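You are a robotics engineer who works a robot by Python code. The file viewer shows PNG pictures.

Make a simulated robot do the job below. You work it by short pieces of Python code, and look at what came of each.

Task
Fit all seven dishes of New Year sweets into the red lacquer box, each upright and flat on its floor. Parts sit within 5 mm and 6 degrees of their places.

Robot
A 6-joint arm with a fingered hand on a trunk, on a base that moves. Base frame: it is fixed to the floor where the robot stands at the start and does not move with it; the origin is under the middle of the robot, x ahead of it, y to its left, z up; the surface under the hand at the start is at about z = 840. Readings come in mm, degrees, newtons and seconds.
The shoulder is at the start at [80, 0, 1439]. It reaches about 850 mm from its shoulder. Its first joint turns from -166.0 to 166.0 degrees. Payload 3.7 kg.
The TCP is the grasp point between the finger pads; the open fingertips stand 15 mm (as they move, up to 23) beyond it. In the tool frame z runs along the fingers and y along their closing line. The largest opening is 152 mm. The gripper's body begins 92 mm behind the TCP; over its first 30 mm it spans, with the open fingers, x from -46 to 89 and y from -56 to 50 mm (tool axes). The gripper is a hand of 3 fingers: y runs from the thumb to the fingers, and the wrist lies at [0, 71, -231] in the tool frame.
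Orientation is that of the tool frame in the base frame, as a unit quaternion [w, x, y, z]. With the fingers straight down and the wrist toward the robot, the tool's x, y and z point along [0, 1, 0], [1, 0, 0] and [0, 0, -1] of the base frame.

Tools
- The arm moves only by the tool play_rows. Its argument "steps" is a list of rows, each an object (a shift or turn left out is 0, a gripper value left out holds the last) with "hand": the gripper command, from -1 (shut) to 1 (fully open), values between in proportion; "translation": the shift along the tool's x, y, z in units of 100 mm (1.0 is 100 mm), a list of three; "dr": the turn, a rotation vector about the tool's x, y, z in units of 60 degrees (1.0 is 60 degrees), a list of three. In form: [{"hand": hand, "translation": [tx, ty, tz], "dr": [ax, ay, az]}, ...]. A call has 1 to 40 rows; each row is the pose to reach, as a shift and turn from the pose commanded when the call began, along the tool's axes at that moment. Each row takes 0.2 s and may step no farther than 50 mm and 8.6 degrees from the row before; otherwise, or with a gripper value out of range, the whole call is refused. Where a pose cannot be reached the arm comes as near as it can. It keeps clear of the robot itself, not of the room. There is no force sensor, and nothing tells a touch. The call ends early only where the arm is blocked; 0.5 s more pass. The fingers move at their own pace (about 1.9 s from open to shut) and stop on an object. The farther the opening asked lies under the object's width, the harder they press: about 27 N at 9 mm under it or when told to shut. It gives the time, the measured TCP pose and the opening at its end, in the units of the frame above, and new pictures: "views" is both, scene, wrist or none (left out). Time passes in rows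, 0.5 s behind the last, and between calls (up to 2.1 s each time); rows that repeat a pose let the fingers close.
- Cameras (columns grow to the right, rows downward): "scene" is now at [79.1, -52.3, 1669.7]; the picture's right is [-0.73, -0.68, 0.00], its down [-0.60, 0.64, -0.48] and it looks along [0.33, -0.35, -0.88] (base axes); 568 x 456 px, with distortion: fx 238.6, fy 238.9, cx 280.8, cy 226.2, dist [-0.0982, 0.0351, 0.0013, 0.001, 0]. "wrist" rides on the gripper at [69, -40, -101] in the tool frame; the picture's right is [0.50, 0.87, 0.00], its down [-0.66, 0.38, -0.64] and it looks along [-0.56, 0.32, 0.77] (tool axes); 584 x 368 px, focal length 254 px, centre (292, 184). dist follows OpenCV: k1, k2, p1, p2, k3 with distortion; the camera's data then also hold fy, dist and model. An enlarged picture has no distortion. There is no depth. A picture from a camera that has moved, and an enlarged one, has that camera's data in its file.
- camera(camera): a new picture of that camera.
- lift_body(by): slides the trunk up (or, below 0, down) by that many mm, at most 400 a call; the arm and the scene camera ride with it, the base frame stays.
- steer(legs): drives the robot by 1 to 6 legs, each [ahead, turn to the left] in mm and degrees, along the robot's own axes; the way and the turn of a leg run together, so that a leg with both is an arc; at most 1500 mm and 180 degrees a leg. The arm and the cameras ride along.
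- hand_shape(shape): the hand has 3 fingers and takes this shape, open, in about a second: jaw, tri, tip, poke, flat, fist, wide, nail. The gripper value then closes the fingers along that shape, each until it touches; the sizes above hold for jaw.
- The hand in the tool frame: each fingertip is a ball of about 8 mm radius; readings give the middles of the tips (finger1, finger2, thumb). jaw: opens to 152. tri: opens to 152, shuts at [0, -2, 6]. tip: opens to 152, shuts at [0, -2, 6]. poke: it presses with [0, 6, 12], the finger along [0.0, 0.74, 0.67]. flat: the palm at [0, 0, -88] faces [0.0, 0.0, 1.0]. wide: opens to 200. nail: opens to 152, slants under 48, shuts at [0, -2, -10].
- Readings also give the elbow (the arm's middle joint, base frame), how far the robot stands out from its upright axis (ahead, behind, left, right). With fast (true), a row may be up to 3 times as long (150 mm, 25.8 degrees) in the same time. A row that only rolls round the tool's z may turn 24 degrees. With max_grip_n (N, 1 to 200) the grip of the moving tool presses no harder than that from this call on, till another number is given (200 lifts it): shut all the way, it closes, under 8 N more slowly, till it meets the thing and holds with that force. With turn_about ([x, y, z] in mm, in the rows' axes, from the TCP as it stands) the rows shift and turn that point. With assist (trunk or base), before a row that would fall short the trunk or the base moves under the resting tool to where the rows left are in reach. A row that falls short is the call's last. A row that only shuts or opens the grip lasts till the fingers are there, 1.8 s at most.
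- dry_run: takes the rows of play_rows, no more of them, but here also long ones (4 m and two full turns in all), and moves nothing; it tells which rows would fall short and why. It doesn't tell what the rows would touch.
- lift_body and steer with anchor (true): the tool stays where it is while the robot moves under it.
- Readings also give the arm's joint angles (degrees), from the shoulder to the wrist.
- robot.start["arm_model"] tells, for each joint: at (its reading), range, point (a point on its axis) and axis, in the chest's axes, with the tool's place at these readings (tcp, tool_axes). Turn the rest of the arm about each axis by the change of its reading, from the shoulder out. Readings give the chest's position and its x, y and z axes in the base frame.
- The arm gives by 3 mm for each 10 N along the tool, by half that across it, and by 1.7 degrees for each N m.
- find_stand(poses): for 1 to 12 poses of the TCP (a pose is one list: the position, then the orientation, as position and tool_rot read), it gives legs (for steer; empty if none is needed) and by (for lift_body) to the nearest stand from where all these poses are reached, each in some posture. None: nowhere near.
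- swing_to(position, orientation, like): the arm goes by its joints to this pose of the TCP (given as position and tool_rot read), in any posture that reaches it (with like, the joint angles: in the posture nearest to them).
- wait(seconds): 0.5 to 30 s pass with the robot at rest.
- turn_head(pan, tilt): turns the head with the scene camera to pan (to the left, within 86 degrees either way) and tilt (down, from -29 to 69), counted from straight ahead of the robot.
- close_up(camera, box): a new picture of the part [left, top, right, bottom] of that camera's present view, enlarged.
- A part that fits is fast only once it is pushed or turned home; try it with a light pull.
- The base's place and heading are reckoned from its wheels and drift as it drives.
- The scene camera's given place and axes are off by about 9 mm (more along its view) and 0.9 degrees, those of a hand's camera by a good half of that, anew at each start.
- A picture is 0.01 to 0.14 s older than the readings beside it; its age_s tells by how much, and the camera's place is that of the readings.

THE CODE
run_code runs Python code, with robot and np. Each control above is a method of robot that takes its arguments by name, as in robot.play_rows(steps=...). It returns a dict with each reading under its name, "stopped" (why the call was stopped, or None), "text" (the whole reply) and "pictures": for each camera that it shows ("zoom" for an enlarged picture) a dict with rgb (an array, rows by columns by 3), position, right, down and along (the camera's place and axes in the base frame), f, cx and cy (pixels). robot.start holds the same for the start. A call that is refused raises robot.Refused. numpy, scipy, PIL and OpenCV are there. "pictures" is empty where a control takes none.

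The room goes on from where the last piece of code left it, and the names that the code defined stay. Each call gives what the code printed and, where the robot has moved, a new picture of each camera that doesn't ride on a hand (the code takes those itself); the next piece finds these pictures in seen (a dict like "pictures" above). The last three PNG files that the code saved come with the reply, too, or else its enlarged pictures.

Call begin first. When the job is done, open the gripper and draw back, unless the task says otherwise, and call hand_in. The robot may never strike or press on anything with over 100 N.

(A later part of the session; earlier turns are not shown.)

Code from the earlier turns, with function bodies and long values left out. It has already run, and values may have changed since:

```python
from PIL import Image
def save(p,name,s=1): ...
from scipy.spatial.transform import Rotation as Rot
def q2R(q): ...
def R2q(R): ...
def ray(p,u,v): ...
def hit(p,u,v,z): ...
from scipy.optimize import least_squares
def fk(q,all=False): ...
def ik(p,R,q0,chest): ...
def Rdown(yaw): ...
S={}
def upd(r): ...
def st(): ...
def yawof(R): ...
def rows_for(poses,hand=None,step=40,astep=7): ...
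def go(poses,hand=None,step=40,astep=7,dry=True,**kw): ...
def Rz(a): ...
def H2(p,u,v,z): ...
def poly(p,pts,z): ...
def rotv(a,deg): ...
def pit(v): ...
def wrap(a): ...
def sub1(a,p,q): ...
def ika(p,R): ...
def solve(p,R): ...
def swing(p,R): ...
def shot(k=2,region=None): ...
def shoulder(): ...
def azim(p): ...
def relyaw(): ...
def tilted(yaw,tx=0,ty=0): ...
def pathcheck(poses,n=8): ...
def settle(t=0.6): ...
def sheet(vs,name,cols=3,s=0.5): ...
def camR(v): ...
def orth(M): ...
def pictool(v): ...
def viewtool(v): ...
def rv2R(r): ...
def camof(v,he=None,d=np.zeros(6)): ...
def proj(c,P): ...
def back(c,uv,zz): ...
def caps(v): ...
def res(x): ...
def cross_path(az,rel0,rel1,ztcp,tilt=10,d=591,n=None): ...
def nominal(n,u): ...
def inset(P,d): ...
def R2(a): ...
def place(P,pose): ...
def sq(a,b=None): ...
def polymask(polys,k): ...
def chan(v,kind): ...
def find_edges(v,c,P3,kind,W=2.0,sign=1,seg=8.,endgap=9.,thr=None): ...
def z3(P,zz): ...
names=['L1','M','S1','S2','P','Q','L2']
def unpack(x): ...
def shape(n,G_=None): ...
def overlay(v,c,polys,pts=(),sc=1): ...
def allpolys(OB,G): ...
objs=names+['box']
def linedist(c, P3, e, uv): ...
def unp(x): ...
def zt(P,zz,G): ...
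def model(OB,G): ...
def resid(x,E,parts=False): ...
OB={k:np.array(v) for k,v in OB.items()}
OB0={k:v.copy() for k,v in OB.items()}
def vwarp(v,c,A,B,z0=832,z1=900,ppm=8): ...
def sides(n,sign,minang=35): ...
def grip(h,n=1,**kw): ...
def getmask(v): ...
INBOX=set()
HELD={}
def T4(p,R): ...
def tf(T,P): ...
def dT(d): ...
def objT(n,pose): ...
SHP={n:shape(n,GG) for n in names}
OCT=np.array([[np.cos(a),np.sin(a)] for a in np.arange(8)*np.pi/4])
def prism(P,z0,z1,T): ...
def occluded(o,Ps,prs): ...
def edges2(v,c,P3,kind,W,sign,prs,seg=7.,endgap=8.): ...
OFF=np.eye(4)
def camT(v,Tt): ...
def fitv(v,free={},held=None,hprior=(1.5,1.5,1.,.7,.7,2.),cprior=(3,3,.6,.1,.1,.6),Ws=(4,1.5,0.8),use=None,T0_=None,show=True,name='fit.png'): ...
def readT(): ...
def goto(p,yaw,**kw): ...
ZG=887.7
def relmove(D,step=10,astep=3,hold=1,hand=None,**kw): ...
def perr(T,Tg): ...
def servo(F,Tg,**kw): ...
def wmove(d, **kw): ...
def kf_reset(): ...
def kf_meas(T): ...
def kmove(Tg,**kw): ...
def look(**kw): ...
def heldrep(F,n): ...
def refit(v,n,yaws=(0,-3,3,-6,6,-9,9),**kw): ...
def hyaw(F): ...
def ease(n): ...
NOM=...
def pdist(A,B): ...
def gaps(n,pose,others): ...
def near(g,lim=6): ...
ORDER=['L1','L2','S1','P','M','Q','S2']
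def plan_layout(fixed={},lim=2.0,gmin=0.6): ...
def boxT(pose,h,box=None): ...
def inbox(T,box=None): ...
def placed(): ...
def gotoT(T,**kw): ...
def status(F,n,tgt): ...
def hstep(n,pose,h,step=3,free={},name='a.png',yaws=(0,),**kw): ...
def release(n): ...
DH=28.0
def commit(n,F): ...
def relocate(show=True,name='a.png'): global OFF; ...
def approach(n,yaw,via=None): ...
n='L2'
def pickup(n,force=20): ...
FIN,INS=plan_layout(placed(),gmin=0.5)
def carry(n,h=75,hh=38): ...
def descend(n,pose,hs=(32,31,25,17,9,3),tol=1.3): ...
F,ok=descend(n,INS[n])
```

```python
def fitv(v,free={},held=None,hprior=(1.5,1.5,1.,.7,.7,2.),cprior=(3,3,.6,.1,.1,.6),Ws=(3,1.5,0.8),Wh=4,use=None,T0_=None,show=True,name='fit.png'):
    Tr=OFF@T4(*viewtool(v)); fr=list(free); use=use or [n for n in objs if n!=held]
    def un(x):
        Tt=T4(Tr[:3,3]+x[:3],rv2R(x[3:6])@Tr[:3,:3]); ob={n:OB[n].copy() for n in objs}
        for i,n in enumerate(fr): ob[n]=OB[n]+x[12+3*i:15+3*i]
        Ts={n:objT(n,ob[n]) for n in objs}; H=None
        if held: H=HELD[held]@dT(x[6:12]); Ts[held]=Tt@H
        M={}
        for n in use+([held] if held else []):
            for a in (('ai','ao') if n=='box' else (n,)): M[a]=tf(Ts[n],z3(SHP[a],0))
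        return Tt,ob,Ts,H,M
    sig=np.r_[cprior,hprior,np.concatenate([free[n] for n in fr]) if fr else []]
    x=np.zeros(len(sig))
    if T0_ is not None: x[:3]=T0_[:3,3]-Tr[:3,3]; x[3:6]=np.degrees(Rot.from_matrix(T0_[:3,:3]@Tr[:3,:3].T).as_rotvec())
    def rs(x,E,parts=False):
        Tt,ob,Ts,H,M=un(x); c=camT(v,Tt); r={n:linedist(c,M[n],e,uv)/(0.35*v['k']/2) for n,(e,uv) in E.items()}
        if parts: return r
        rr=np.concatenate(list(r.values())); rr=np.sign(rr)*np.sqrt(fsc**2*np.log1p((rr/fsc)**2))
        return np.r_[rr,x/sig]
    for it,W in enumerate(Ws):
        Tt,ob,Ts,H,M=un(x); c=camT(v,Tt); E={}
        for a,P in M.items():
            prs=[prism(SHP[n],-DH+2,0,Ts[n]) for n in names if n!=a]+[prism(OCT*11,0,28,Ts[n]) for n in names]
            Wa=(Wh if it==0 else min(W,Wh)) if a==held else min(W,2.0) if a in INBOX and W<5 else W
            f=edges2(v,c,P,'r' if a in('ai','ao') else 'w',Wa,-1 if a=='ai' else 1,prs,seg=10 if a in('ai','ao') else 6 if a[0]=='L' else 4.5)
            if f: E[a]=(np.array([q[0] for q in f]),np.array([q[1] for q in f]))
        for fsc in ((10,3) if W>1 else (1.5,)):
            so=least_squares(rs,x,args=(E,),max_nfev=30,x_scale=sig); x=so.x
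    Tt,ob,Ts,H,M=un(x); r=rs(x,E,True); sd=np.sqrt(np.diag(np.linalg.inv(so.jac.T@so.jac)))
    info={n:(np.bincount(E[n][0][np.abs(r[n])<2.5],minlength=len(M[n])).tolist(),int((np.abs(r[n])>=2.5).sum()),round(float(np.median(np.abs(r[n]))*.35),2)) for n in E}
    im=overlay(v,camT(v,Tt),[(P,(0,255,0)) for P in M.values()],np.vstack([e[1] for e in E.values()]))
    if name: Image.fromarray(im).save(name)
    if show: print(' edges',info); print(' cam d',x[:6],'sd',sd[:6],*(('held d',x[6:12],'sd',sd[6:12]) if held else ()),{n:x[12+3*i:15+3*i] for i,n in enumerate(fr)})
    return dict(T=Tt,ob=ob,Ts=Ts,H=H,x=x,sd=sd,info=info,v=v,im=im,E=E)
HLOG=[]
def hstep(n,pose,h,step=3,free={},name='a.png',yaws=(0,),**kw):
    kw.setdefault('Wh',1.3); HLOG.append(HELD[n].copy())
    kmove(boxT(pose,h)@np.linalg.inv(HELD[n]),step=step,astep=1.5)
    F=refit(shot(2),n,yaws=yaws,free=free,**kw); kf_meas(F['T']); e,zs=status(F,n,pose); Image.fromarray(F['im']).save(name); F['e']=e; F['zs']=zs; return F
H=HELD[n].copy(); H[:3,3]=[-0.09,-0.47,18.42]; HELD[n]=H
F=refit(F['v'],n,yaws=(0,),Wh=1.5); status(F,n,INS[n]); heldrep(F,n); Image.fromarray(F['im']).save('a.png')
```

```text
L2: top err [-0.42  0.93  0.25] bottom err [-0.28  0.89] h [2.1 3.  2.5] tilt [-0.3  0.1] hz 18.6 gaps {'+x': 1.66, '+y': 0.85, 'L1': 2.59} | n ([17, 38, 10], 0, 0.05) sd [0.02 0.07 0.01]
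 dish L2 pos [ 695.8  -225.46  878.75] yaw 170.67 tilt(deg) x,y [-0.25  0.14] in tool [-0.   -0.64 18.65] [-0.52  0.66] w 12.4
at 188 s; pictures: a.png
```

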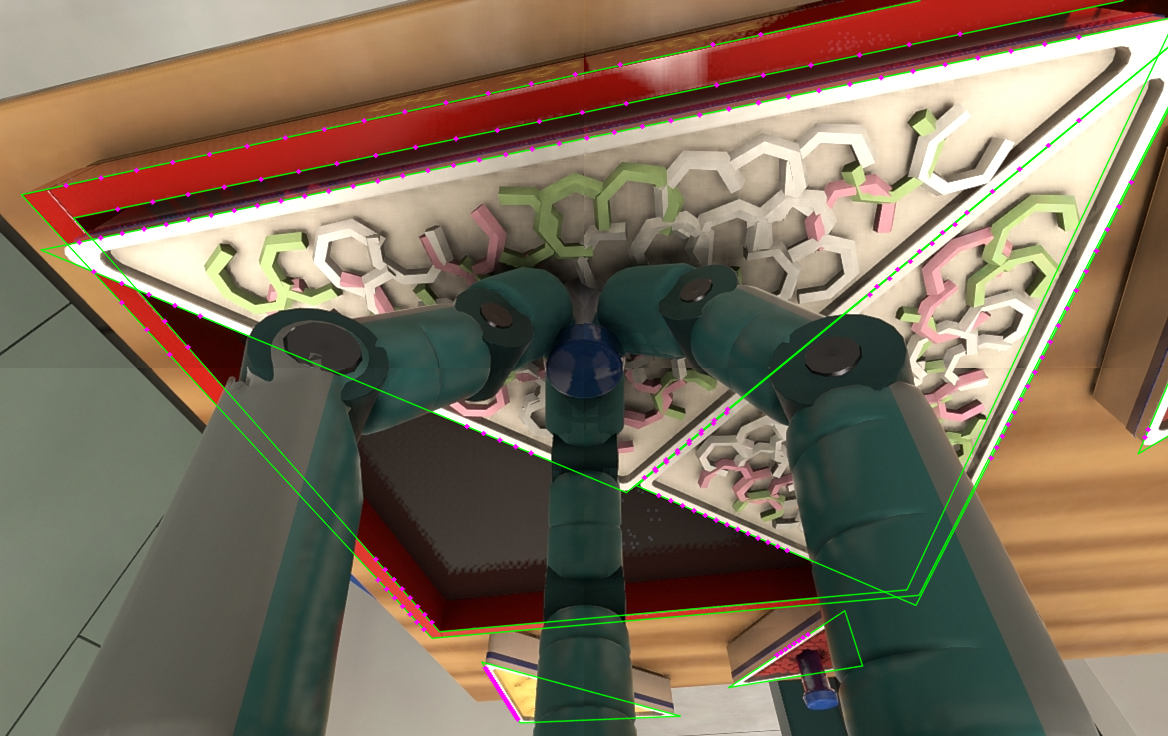

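```python
TIGHT=dict(hprior=(.3,.3,.3,.3,.3,.5),Wh=0.9)
tg=FIN[n]+[-0.1,0.2,0]
F=hstep(n,tg,1.8,step=1.5,**TIGHT)
```

```text
L2: top err [-0.14 -0.12  0.21] bottom err [ 0.01 -0.12] h [1.6 2.3 2.3] tilt [-0.3  0. ] hz 18.6 gaps {'+x': 0.15, '+y': 5.1, '-y': 3.44, 'L1': 0.76} | n ([0, 38, 10], 0, 0.07) sd [0.02 0.06 0.01]
at 189 s; pictures: scene, a.png
```

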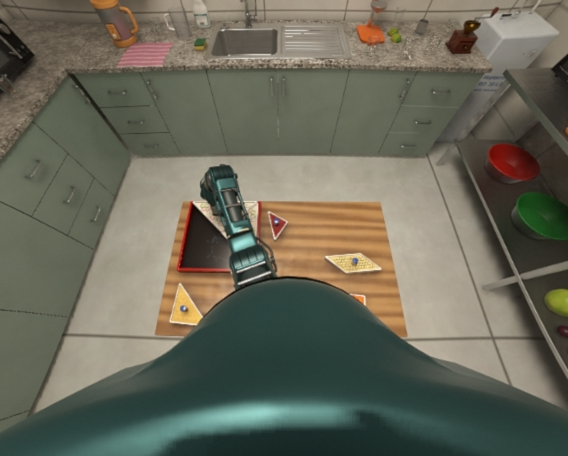

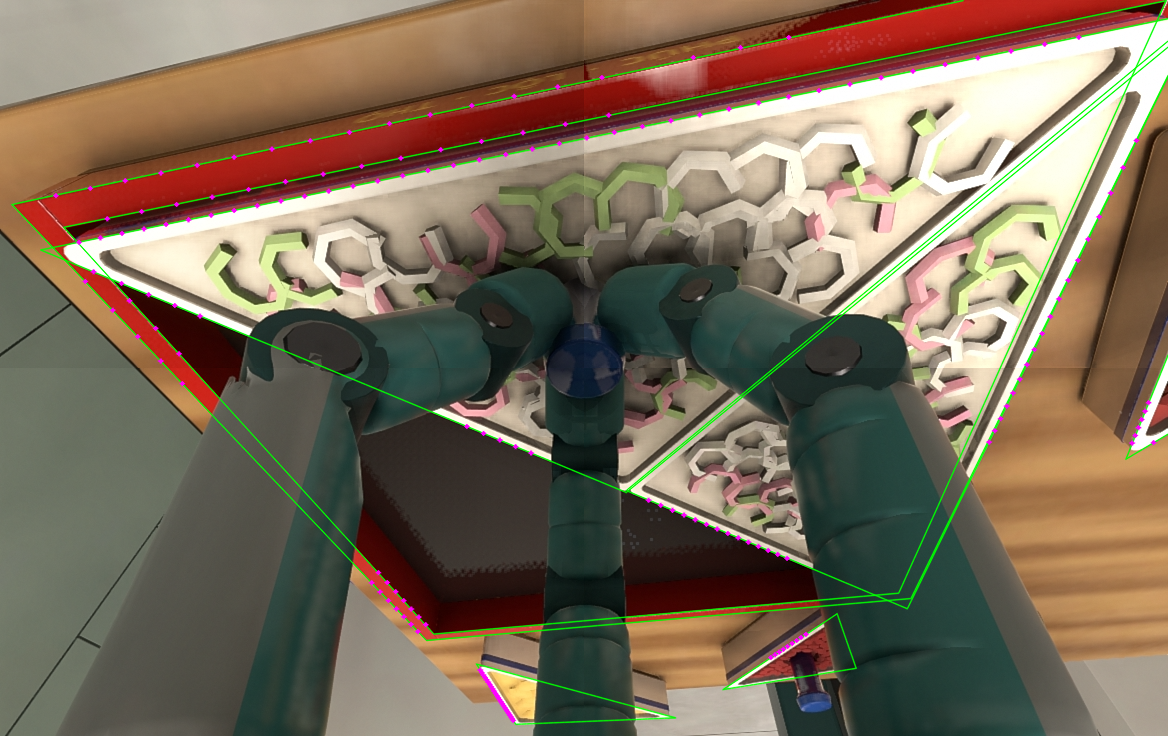

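```python
def setdown(n,tg):
    F=hstep(n,tg,-0.8,step=1.0,**TIGHT)
    return F
def letgo(n,F):
    commit(n,F); release(n); wmove([0,0,50],step=8); settle()
    F=fitv(shot(2),free={m:(.6,.6,.4) if m==n else (.2,.2,.1) for m in list(INBOX)+['box']},name='b.png',Ws=(2.5,1.2,0.8))
    return F
def report(ob=None):
    ob=ob or OB; pl={m:inbox(objT(m,ob[m]),ob['box']) for m in INBOX}
    for m in ORDER:
        if m in pl: e=pl[m]-NOM[m]; e[2]=wrap(e[2]); print(m,'off',e,near(gaps(m,pl[m],pl),4))
    print('box',ob['box']-OB0['box'])
F=setdown(n,tg); assert abs(F['zs'].mean())<1
F=letgo(n,F); report(F['ob'])
```

```text
L2: top err [ 0.02  0.34 -0.23] bottom err [-0.13  0.32] h [ 0.7  0.1 -0.1] tilt [ 0.3 -0. ] hz 18.6 gaps {'+x': 0.22, '+y': 4.97, '-y': 3.57, 'L1': 0.24} | n ([18, 38, 10], 0, 0.06) sd [0.02 0.07 0.01]
 edges {'L1': ([24, 14, 17], 0, 0.16), 'M': ([0, 0, 25], 0, 0.04), 'S1': ([16, 20, 0], 0, 0.13), 'S2': ([3, 24, 7], 0, 0.03), 'L2': ([18, 33, 15], 0, 0.08), 'ai': ([15, 0, 0, 1], 2, 0.08), 'ao': ([18, 0, 0, 15], 0, 0.08)}
 cam d [-0.63  0.1   0.1   0.03 -0.11 -0.06] sd [0.08 0.12 0.05 0.03 0.01 0.02] {'L2': array([0.3 , 0.01, 0.16]), 'L1': array([-0.11, -0.14,  0.  ]), 'box': array([0.14, 0.18, 0.11])}
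L1 off [-0.42 -0.4   0.05] {'-y': 0.07, 'L2': 1.1}
L2 off [ 0.06 -0.82 -0.19] {'+x': -0.02, '-y': 3.31, 'L1': 1.1}
box [0.14 0.18 0.11]
at 196 s; pictures: scene, a.png, b.png
```

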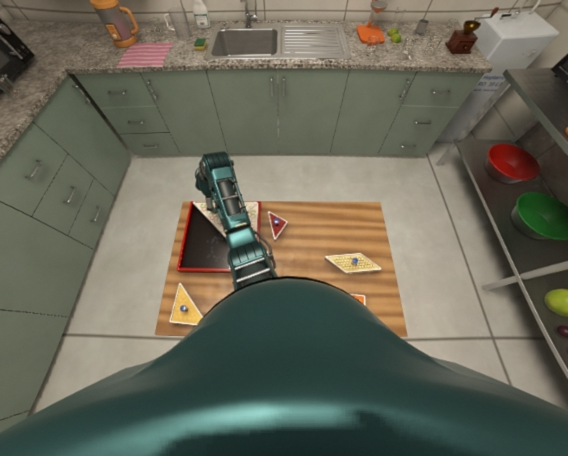

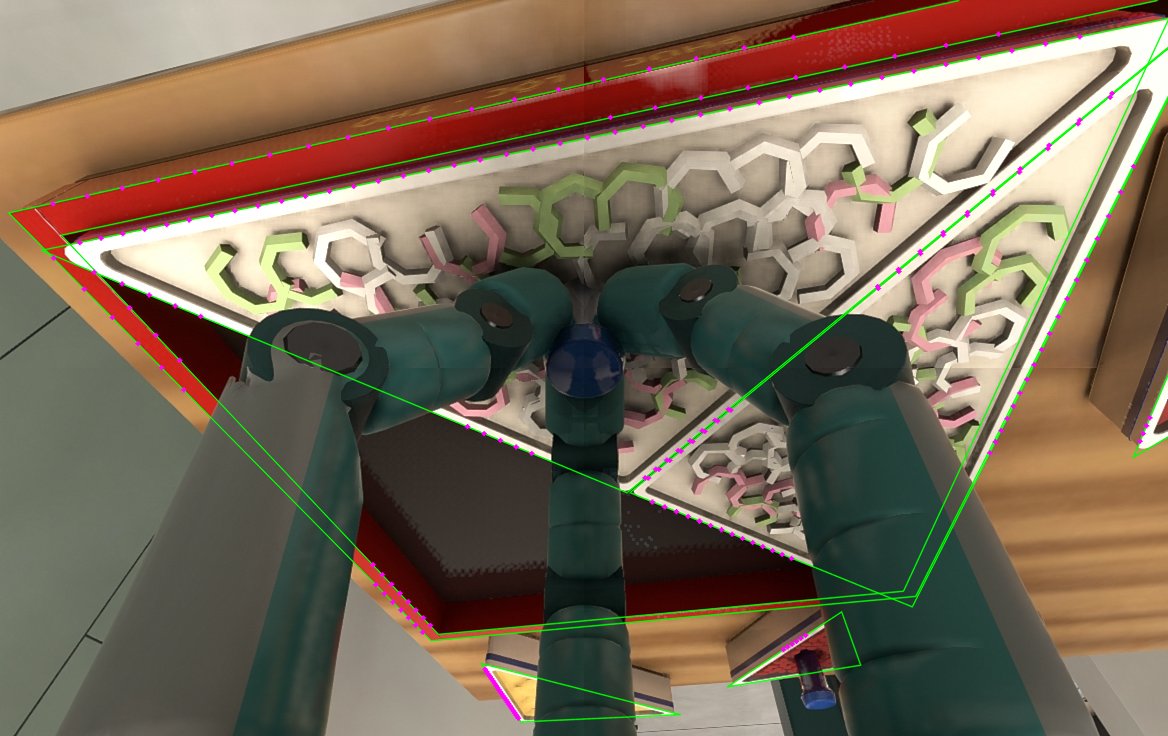

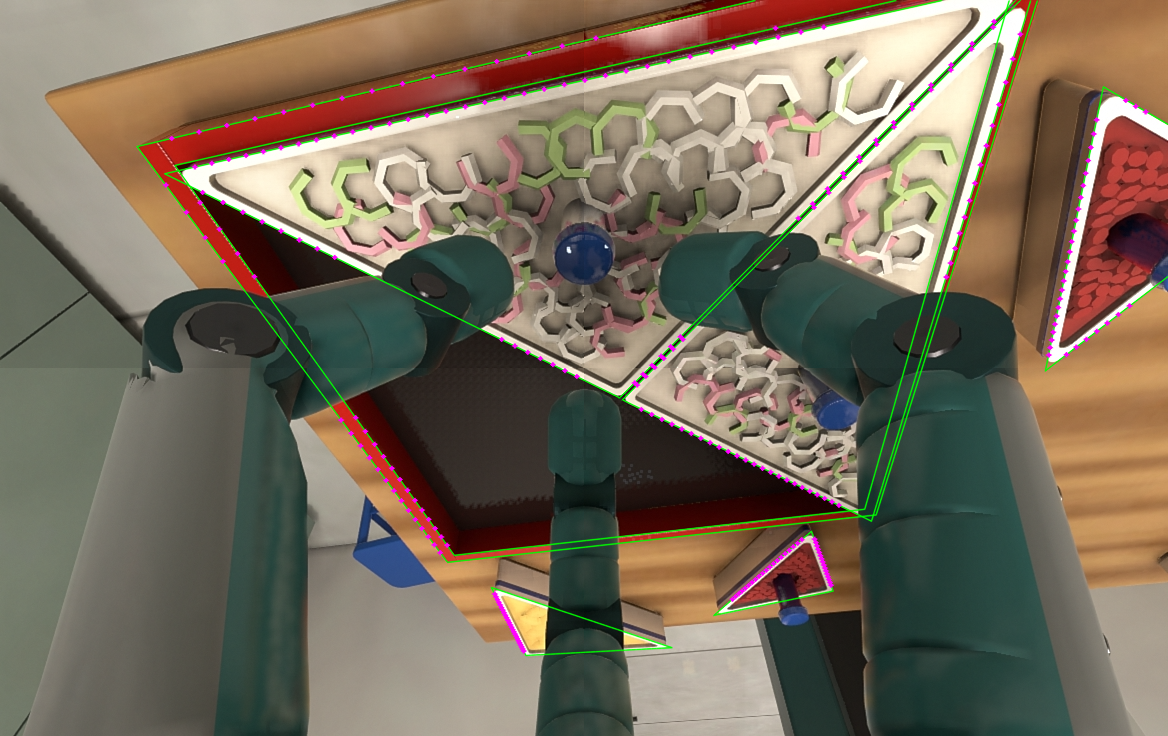

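```python
for m in INBOX: OB[m]=F['ob'][m]
OB['box']=(OB['box']+F['ob']['box'])/2
def margin(p,yaw,fwd,cz):
    ch=S['chest'].copy()+S['CA'][:,0]*fwd; ch[2]=cz
    s=[m for q,m in ika(S['CA'].T@(np.array(p,float)-ch),S['CA'].T@Rdown(yaw)) if q[5]<0 and q[6]>0]
    return max(s) if s else -99
def options(n,sym=(0,),fwds=(0,-90),czs=(1360,1390,1430,1470)):
    T=boxT(NOM[n],0); ty=np.degrees(np.arctan2(T[1,0],T[0,0])); res=[]
    for sy in sym:
        dl=wrap(ty+sy-OB[n][2])
        if abs(dl)>120: continue
        for y in range(-230,-60,6):
            a={(f,c):min(margin([*OB[n][:2],zz],y,f,c) for zz in(ZG-3,968)) for f in fwds for c in czs}
            b={(f,c):min(margin([*T[:2,3],zz],y+dl+e,f,c) for zz,e in((890,-5),(890,5),(968,0))) for f in fwds for c in czs}
            same=max(a,key=lambda k:min(a[k],b[k])); ka=max(a,key=a.get); kb=max(b,key=b.get)
            res.append((min(a[same],b[same]),min(a[ka],b[kb]),sy,round(dl),y,same,ka,kb))
    print(n,'same stand',[np.round(x,1) if isinstance(x,float) else x for x in max(res,key=lambda r:r[0])]); print(n,'any stand',[np.round(x,1) if isinstance(x,float) else x for x in max(res,key=lambda r:r[1])])
options('S1'); options('P',(0,180)); options('M'); options('Q',(0,90,180,270)); options('S2')
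```

```text
S1 same stand [np.float64(6.4), np.float64(18.6), 0, 30, -140, (0, 1430), (-90, 1470), (0, 1390)]
S1 any stand [np.float64(0.3), np.float64(26.6), 0, 30, -128, (0, 1390), (-90, 1470), (0, 1390)]
P same stand [np.float64(11.2), np.float64(11.2), 0, -5, -134, (-90, 1470), (-90, 1470), (-90, 1470)]
P any stand [np.float64(11.2), np.float64(11.2), 0, -5, -134, (-90, 1470), (-90, 1470), (-90, 1470)]
M same stand [np.float64(32.5), np.float64(32.5), 0, 4, -98, (-90, 1470), (-90, 1470), (-90, 1470)]
M any stand [np.float64(32.5), np.float64(32.5), 0, 4, -98, (-90, 1470), (-90, 1470), (-90, 1470)]
Q same stand [np.float64(18.8), np.float64(19.6), 0, 52, -188, (-90, 1430), (-90, 1470), (-90, 1430)]
Q any stand [np.float64(15.6), np.float64(23.1), 0, 52, -182, (-90, 1430), (-90, 1470), (-90, 1430)]
S2 same stand [np.float64(21.2), np.float64(21.2), 0, 77, -158, (-90, 1470), (-90, 1470), (-90, 1470)]
S2 any stand [np.float64(21.2), np.float64(21.2), 0, 77, -158, (-90, 1470), (-90, 1470), (-90, 1470)]
at 196 s; pictures: none, as the robot has not moved
```

```python
def trunk(cz):
    d=cz-S['chest'][2]
    if abs(d)>8: upd(robot.lift_body(by=float(d)))
goto([660,-240,975],-125,step=20)
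upd(robot.steer(legs=[[-90,0]])); trunk(1468); st()
goto([500,-250,990],-125,step=25); settle(); F=relocate(name='b.png')
n='S1'; F=approach(n,-125)
```

```text
t 200.6 p [ 568.9 -228.2 1048.6] yaw -125.3 z [ 0.  0. -1.] w 42.1 q [-17.9  27.7   0.   91.8  27.4 -88.9 141.7] chest [  19.2 -346.3 1466.3] base [20.3, -342.4, -8.8] stopped None
 edges {'L1': ([15, 13, 0], 0, 0.29), 'M': ([13, 17, 0], 0, 0.14), 'S1': ([10, 15, 2], 0, 0.05), 'Q': ([11, 10, 0, 0], 0, 0.03), 'ai': ([3, 16, 0, 0], 6, 0.17), 'ao': ([7, 17, 8, 0], 0, 0.05)}
 cam d [-0.23  1.8   0.35 -0.09  0.04  0.05] sd [0.05 0.04 0.05 0.01 0.02 0.01] {}
 OFF [-0.88  0.54  0.  ] 0.1389958075756681
{'M': ([4, 12, 1], 0, 0.03), 'S1': ([11, 14, 8], 0, 0.07)} [-0.47 -1.24  0.74 -0.11 -0.09 -0.03]
905 [ 0.14  0.59  0.19 -0.23 -0.25  0.28]
893 [ 0.22 -0.09  0.3  -0.12  0.18 -0.25]
887.7 [-0.01 -0.07 -0.46 -0.13  0.13 -0.11]
{'M': ([3, 5, 0], 0, 0.11), 'S1': ([8, 12, 7], 0, 0.03)}
at 208 s; pictures: scene, b.png, fit.png
```

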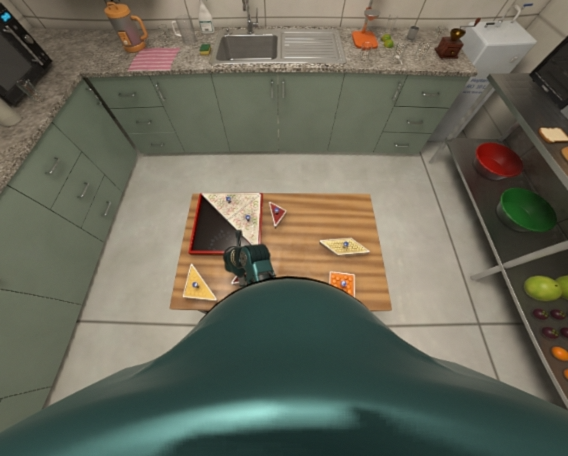

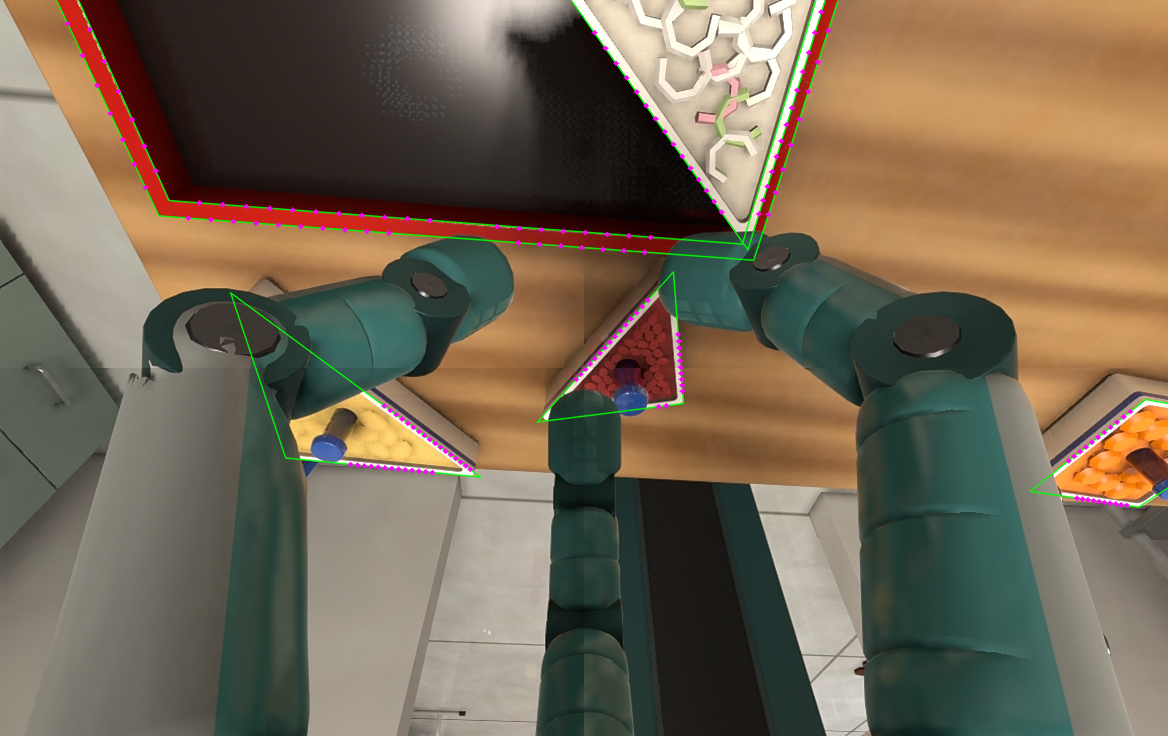

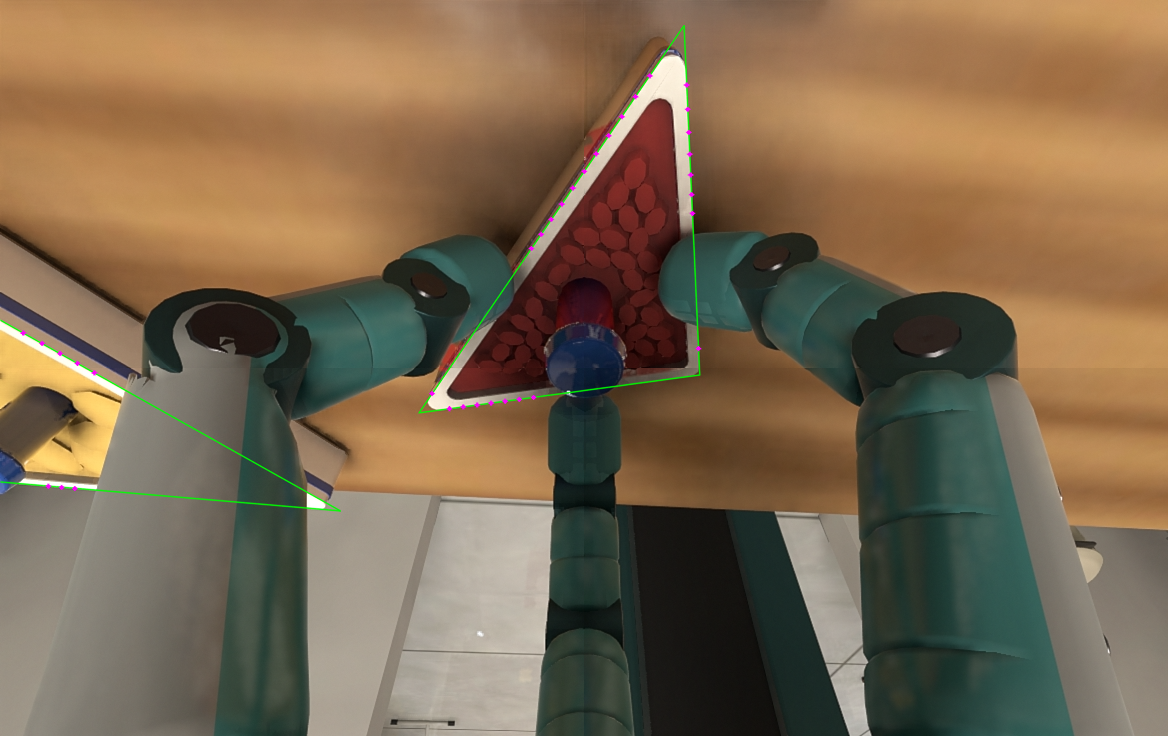

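```python
def pickup(n,force=20):
    grip(-1,4,max_grip_n=force); print(S['w'],S['tips'].tolist())
    F=refit(shot(2),n,yaws=(0,-5,5),hprior=(1,1,.7,.4,.4,4)); heldrep(F,n); Image.fromarray(F['im']).save('a.png')
    wmove([0,0,12],step=3); settle()
    F=refit(shot(2),n,yaws=(0,-4,4,-8,8),hprior=(.8,.8,.7,1,1,4)); heldrep(F,n); print(F['info'][n],F['sd'][6:12]); Image.fromarray(F['im']).save('b.png'); return F
F=pickup(n)
```

```text
11.7 [[12.6, 7.3, 5.7], [-10.7, 6.0, 5.0], [-0.3, -10.5, 5.1]]
 dish S1 pos [ 385.56 -266.04  868.51] yaw -129.55 tilt(deg) x,y [ 0.27 -0.1 ] in tool [ 0.32  1.91 17.9 ] [0.13 0.12] w 11.7
 dish S1 pos [ 385.03 -266.6   880.17] yaw -129.48 tilt(deg) x,y [0.33 0.02] in tool [ 0.38  1.87 17.84] [0.16 0.01] w 11.9
([8, 10, 2], 0, 0.02) [0.15 0.08 0.5  0.64 0.82 0.16]
at 213 s; pictures: scene, a.png, b.png
```

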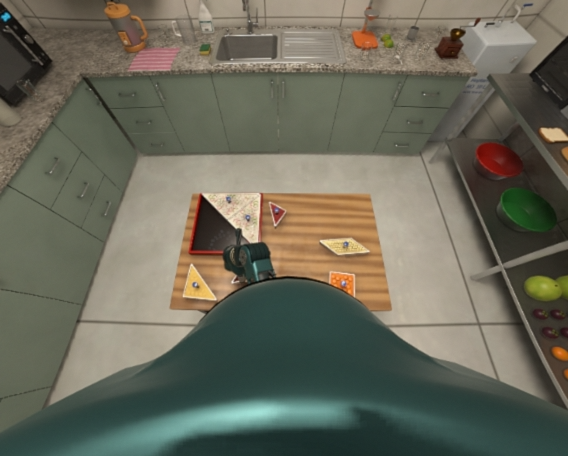

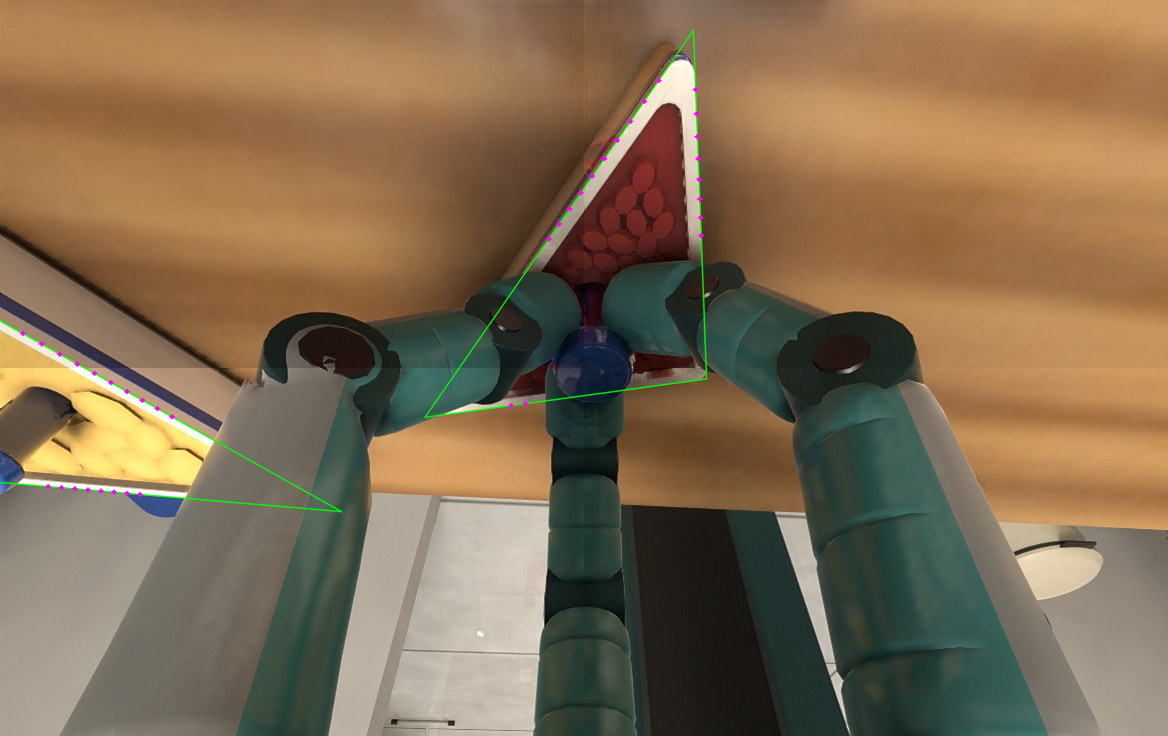

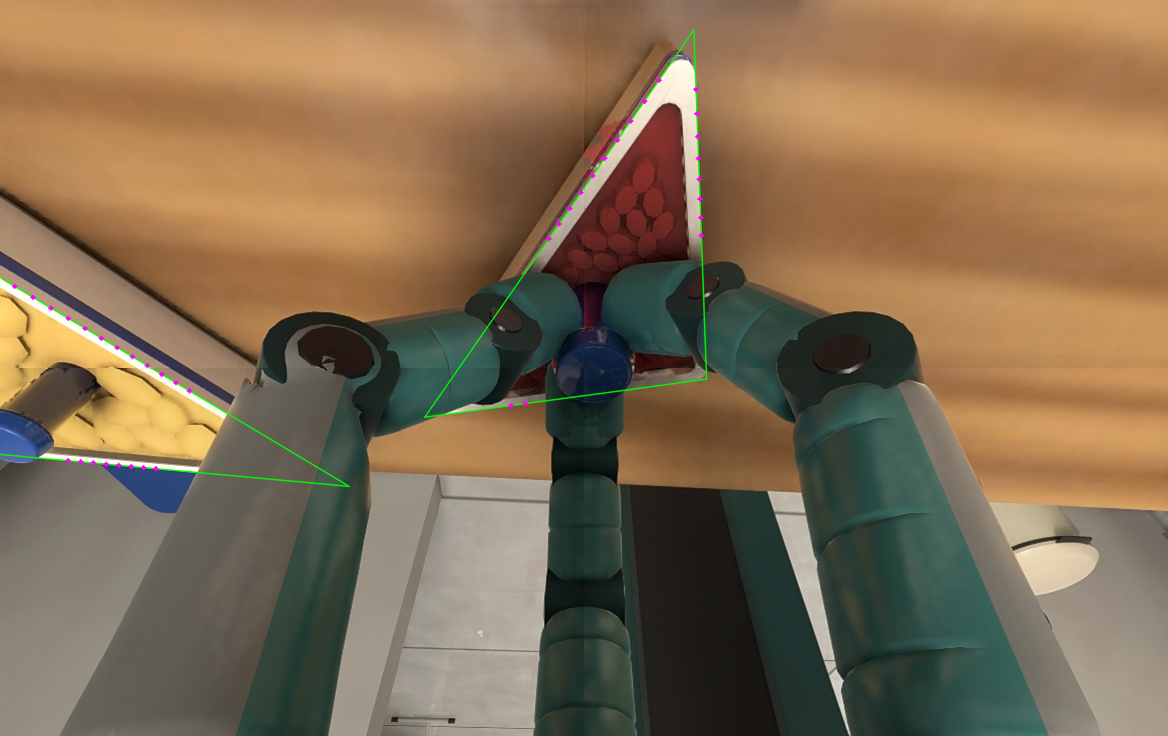

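```python
def relocate_held(n):
    global OFF
    v=shot(2); F=fitv(v,held=n,hprior=(.5,.5,.4,.4,.4,2),cprior=(10,10,1,.15,.15,1.5),Ws=(8,5,2,0.8),Wh=2,name='b.png'); HELD[n]=F['H']
    Tr=T4(*viewtool(v)); a=wrap(yawof(F['T'][:3,:3])-yawof(Tr[:3,:3])); t=F['T'][:3,3]-Rz(a)@Tr[:3,3]; t[2]=0; OFF=T4(t,Rz(a)); print(' OFF',t,a); return F
def carry(n,h=75,hh=38):
    Tg=boxT(INS[n],h)@np.linalg.inv(HELD[n]); T=OFF@readT()
    if T[2,3]<Tg[2,3]-3: T[2,3]=Tg[2,3]; gotoT(T,step=12)
    gotoT(Tg,step=20,astep=3)
    gotoT(boxT(INS[n],hh)@np.linalg.inv(HELD[n]),step=8); settle(); kf_reset()
    F=refit(shot(2),n,yaws=(0,),hprior=(.5,.5,.4,.4,.4,2),Wh=2); kf_meas(F['T']); print(F['info'],F['x'][:12]); status(F,n,INS[n]); Image.fromarray(F['im']).save('a.png'); st(); return F
goto([386,-266,965],-125,step=12); goto([570,-190,1045],-110,step=20,astep=3)
upd(robot.steer(legs=[[90,0]])); trunk(1392); settle(); st()
F=relocate_held(n)
FIN,INS=plan_layout(placed(),gmin=0.5)
F=carry(n)
```

```text
t 221.2 p [ 659.1 -205.5  972.4] yaw -110.0 z [ 0.01 -0.   -1.  ] w 11.8 q [-21.3  31.2   0.   85.2  32.6 -91.4 130.9] chest [ 108.3 -359.7 1391.6] base [110.3, -359.7, -8.8] stopped None
 edges {'L1': ([19, 24, 18], 0, 0.15), 'M': ([0, 17, 0], 0, 0.21), 'S2': ([16, 14, 3], 0, 0.1), 'P': ([16, 4, 1, 0], 0, 0.09), 'L2': ([19, 13, 3], 8, 0.07), 'ai': ([10, 5, 0, 0], 7, 0.19), 'ao': ([11, 15, 0, 6], 0, 0.07), 'S1': ([6, 10, 1], 0, 0.08)}
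 cam d [ 0.4  -0.23  0.94  0.12 -0.11  0.02] sd [0.05 0.04 0.03 0.01 0.01 0.01] held d [-0.14  0.02 -0.03  0.04 -0.04  0.01] sd [0.1  0.07 0.27 0.33 0.39 0.12] {}
 OFF [-0.55  0.11  0.  ] 0.15671447109298242
S1 final [0.24 0.04 0.  ] insert [-5.12 -2.96  0.  ] clear 3.50 {'+y': 0.5, 'L2': 1.84, 'Q': 0.5}
P final [-0.14 -1.9   0.  ] insert [2.86 5.37 0.  ] clear 3.50 {'-x': 0.5, '-y': 2.74, 'L1': 0.5, 'M': 2.71, 'S2': 1.35}
M final [-0.13  0.13  0.  ] insert [ 0.78 -0.78  0.  ] clear 1.42 {'-x': 0.5, '+y': 0.5, 'P': 2.71, 'Q': 1.32}
Q final [0.74 0.74 0.  ] insert [-0.12 -0.45  0.  ] clear 1.55 {'+y': 1.04, 'L2': 1.78, 'S1': 0.5, 'M': 1.32, 'S2': 2.43}
S2 final [-0. -0.  0.] insert [0.34 0.69 0.  ] clear 1.70 {'L2': 3.77, 'L1': 1.45, 'P': 1.35, 'Q': 2.43}
{'L1': ([27, 8, 13], 0, 0.08), 'M': ([0, 27, 0], 0, 0.1), 'S2': ([16, 6, 0], 0, 0.04), 'L2': ([14, 39, 6], 0, 0.15), 'ai': ([3, 10, 0, 0], 0, 0.51), 'ao': ([4, 11, 0, 23], 0, 0.49), 'S1': ([7, 8, 3], 1, 0.06)} [-0.32  0.53  0.67 -0.13 -0.07 -0.03  0.1   0.07 -0.2   0.05  0.17  0.32]
 S1: top err [2.23 0.47 0.64] bottom err [2.42 0.55] h [39.1 39.7 38.9] tilt [-0.4 -0.1] hz 18.1 gaps {'+y': 2.3, 'L2': 1.87} | n ([7, 8, 3], 1, 0.06) sd [0.03 0.04 0.01]
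t 225.8 p [ 689.9 -120.4  932.5] yaw -94.8 z [ 0.01  0.   -1.  ] w 11.8 q [-28.7  44.1   0.   51.9  36.3 -78.7 113.1] chest [ 108.5 -359.7 1391.6] base [110.3, -359.7, -8.8] stopped None
at 226 s; pictures: scene, b.png, a.png
```

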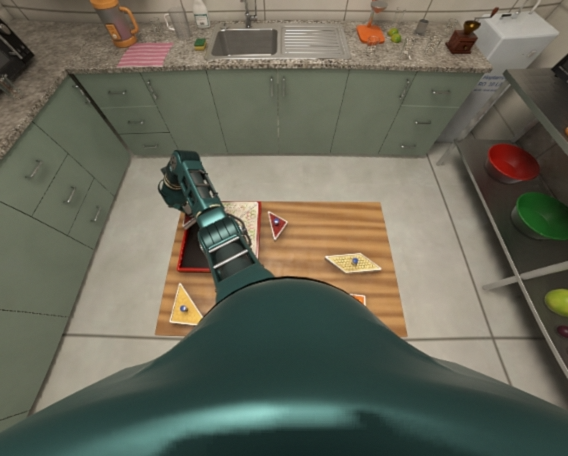

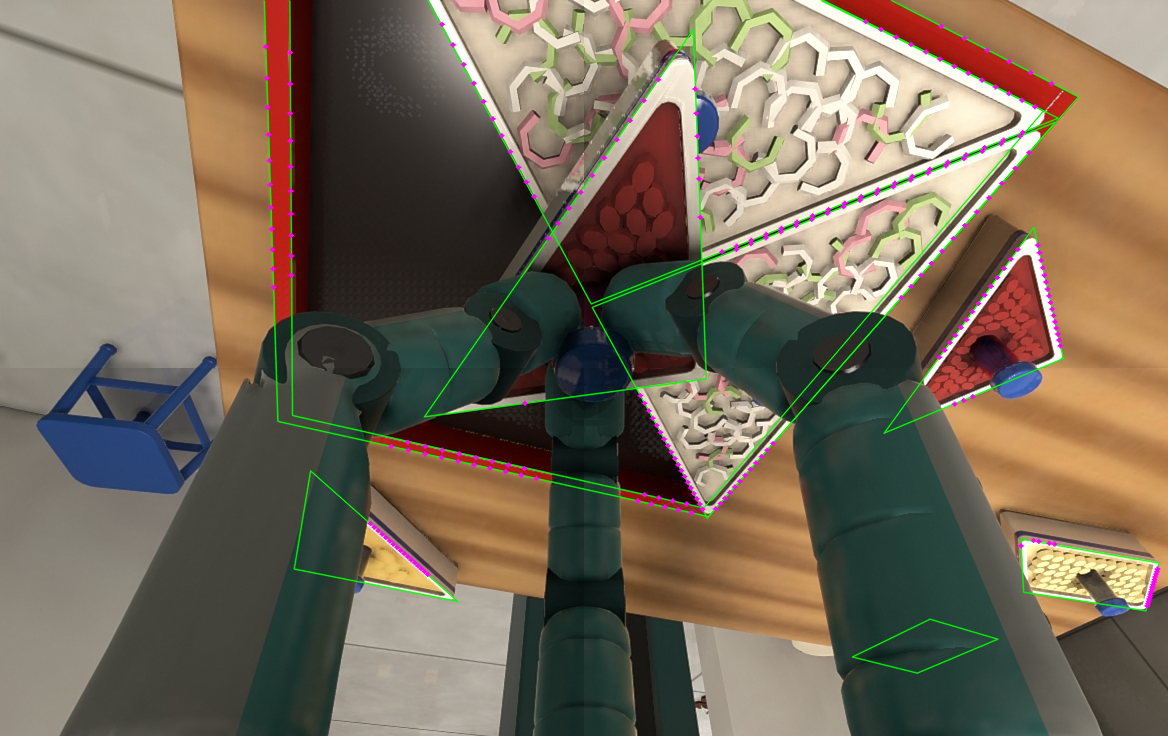

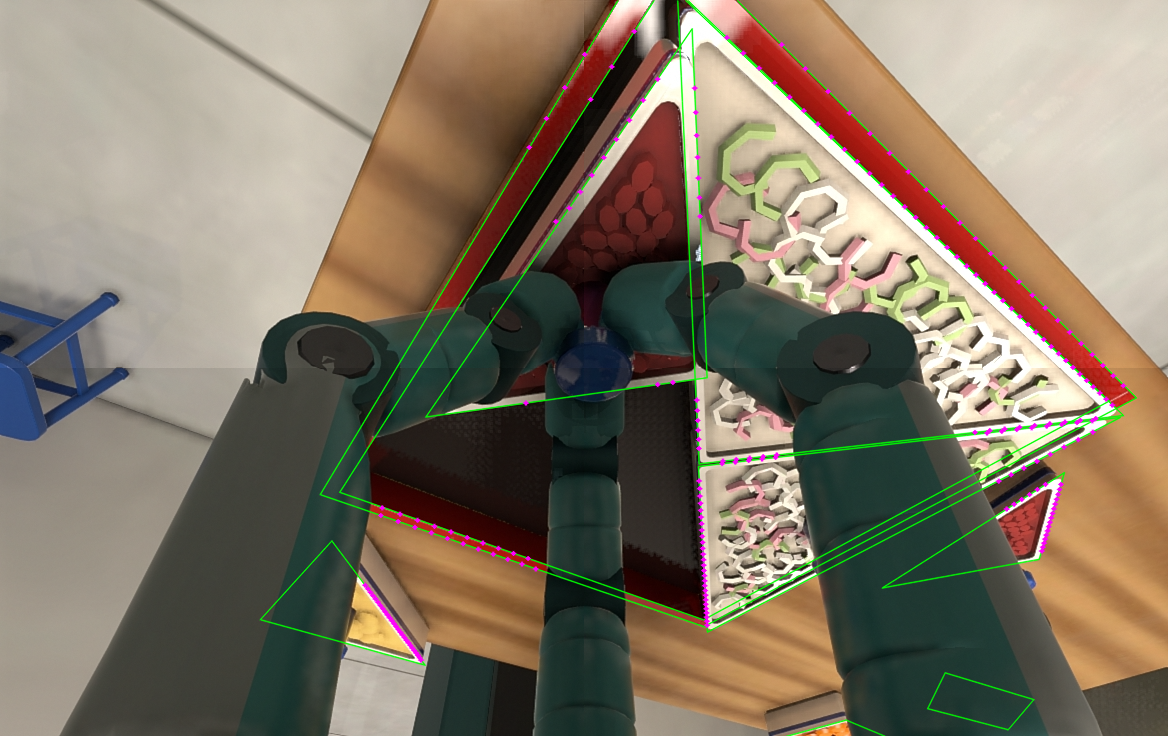

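```python
def descend(n,pose,hs=(32,31,25,17,9,3),tol=1.3,hp=(.5,.5,.4,.4,.4,1.5)):
    for h in hs:
        F=hstep(n,pose,h,hprior=hp,Wh=1.0)
        ok=np.abs(F['e'][:2]).max()<tol+(1 if h>30 else 0) and abs(F['e'][2])<1.0 and np.ptp(F['zs'])<3.5 and abs(F['zs'].mean()-h)<1.8
        if not ok: print('HALT at',h); return F,False
    return F,True
ins=NOM[n]+[-10,-4,0]
F,ok=descend(n,ins,hs=(32,24,13,3),tol=2)
if ok:
    F=hstep(n,NOM[n]+[-2.5,-1,0],2.2,step=2,**TIGHT)
```

```text
S1: top err [-2.53 -0.31  0.1 ] bottom err [-2.61 -0.24] h [31.  31.  31.4] tilt [ 0.1 -0.2] hz 18.0 gaps {'+y': 4.67} | n ([7, 9, 3], 0, 0.03) sd [0.03 0.05 0.01]
 S1: top err [-1.08  0.11 -0.42] bottom err [-1.15 -0.04] h [23.9 23.4 23.7] tilt [0.2 0.3] hz 18.1 gaps {'+y': 4.15} | n ([8, 9, 3], 0, 0.03) sd [0.03 0.04 0.01]
 S1: top err [-0.39 -0.27  0.17] bottom err [-0.29 -0.2 ] h [12.4 12.8 12.3] tilt [-0.2 -0.1] hz 18.1 gaps {'+y': 4.57} | n ([8, 9, 4], 0, 0.03) sd [0.03 0.05 0.01]
 S1: top err [0.18 0.06 0.3 ] bottom err [0.28 0.08] h [3.2 3.5 3. ] tilt [-0.2  0. ] hz 18.0 gaps {'+y': 4.16, 'L2': 5.91} | n ([8, 8, 4], 0, 0.15) sd [0.02 0.04 0.01]
 S1: top err [-0.37  0.18 -0.03] bottom err [-0.44  0.19] h [1.8 1.6 2. ] tilt [ 0.1 -0. ] hz 18.1 gaps {'+y': 1.32, 'L2': 3.5} | n ([7, 7, 4], 0, 0.03) sd [0.02 0.04 0.01]
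at 233 s; pictures: scene, a.png
```

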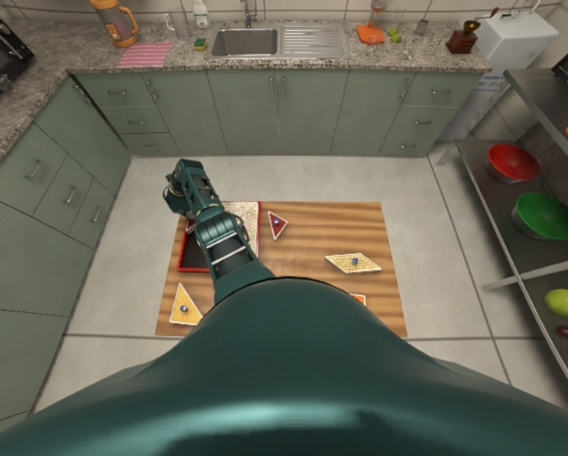

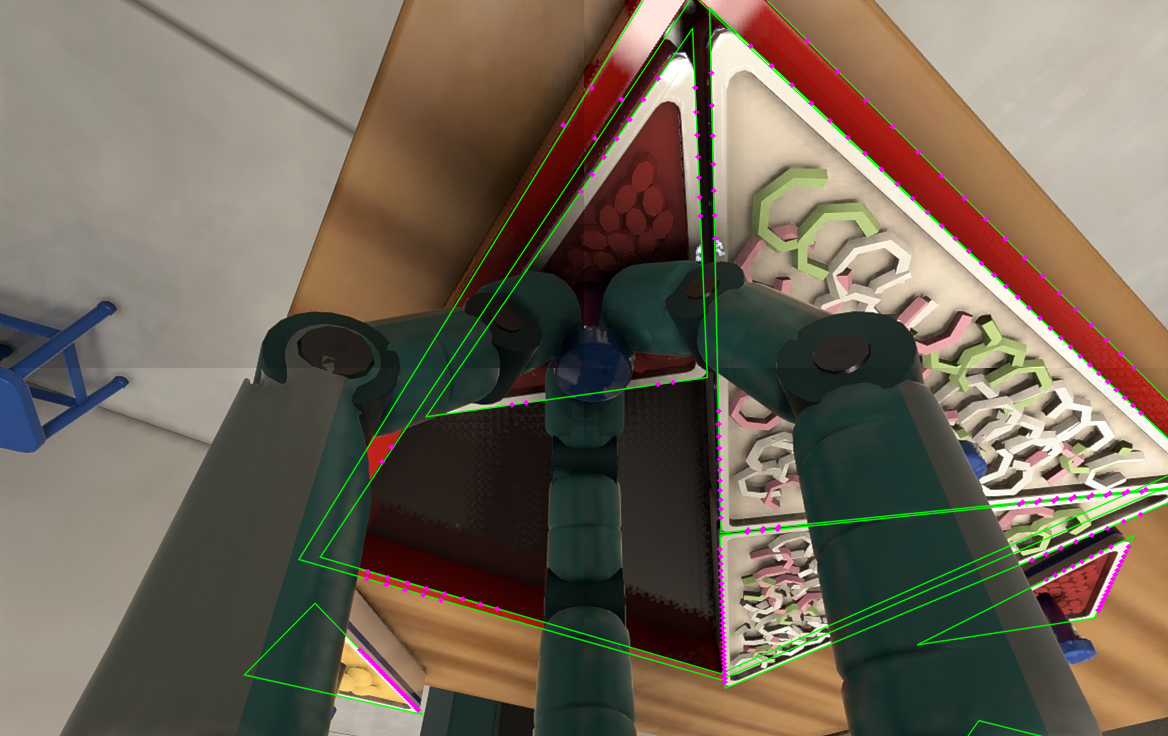

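```python
tg=NOM[n]+[1.5,0.0,0]
F=hstep(n,tg,1.6,step=1.5,**TIGHT)
assert np.abs(F['e'][:2]).max()<1.2
F=setdown(n,tg); assert abs(F['zs'].mean())<1
F=letgo(n,F); report(F['ob'])
```

```text
S1: top err [ 0.14 -0.43 -0.13] bottom err [ 0.05 -0.42] h [1.8 1.6 2. ] tilt [ 0.2 -0. ] hz 18.1 gaps {'+x': 2.73, '+y': 0.83, 'L2': 0.65} | n ([7, 9, 4], 0, 0.06) sd [0.02 0.05 0.01]
 S1: top err [ 0.33  0.27 -0.05] bottom err [0.27 0.27] h [-0.  -0.1  0.1] tilt [ 0.1 -0. ] hz 18.1 gaps {'+x': 2.54, '+y': 0.23, 'L2': 0.95} | n ([7, 8, 4], 0, 0.03) sd [0.02 0.04 0.01]
 edges {'L1': ([27, 2, 12], 0, 0.08), 'M': ([0, 36, 7], 0, 0.06), 'S1': ([12, 16, 9], 0, 0.08), 'L2': ([13, 32, 19], 0, 0.07), 'ai': ([6, 11, 0, 0], 0, 0.34), 'ao': ([11, 11, 0, 24], 0, 0.05)}
 cam d [-0.38  0.62  0.03 -0.15 -0.05  0.08] sd [0.12 0.13 0.1  0.03 0.03 0.03] {'L2': array([-0.01, -0.23,  0.  ]), 'L1': array([-0.12, -0.01, -0.01]), 'S1': array([ 0.04, -0.06,  0.05]), 'box': array([-0.08,  0.25,  0.02])}
L1 off [-0.31 -0.57  0.08] {'-y': -0.15, 'L2': 1.08}
L2 off [ 0.26 -1.14 -0.15] {'+x': -0.14, '-y': 3.02, 'L1': 1.08, 'S1': 0.99}
S1 off [ 2.03 -0.04 -0.01] {'+x': 2.28, '+y': 0.57, 'L2': 0.99}
box [-0.01  0.34  0.08]
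at 241 s; pictures: scene, a.png, b.png
```

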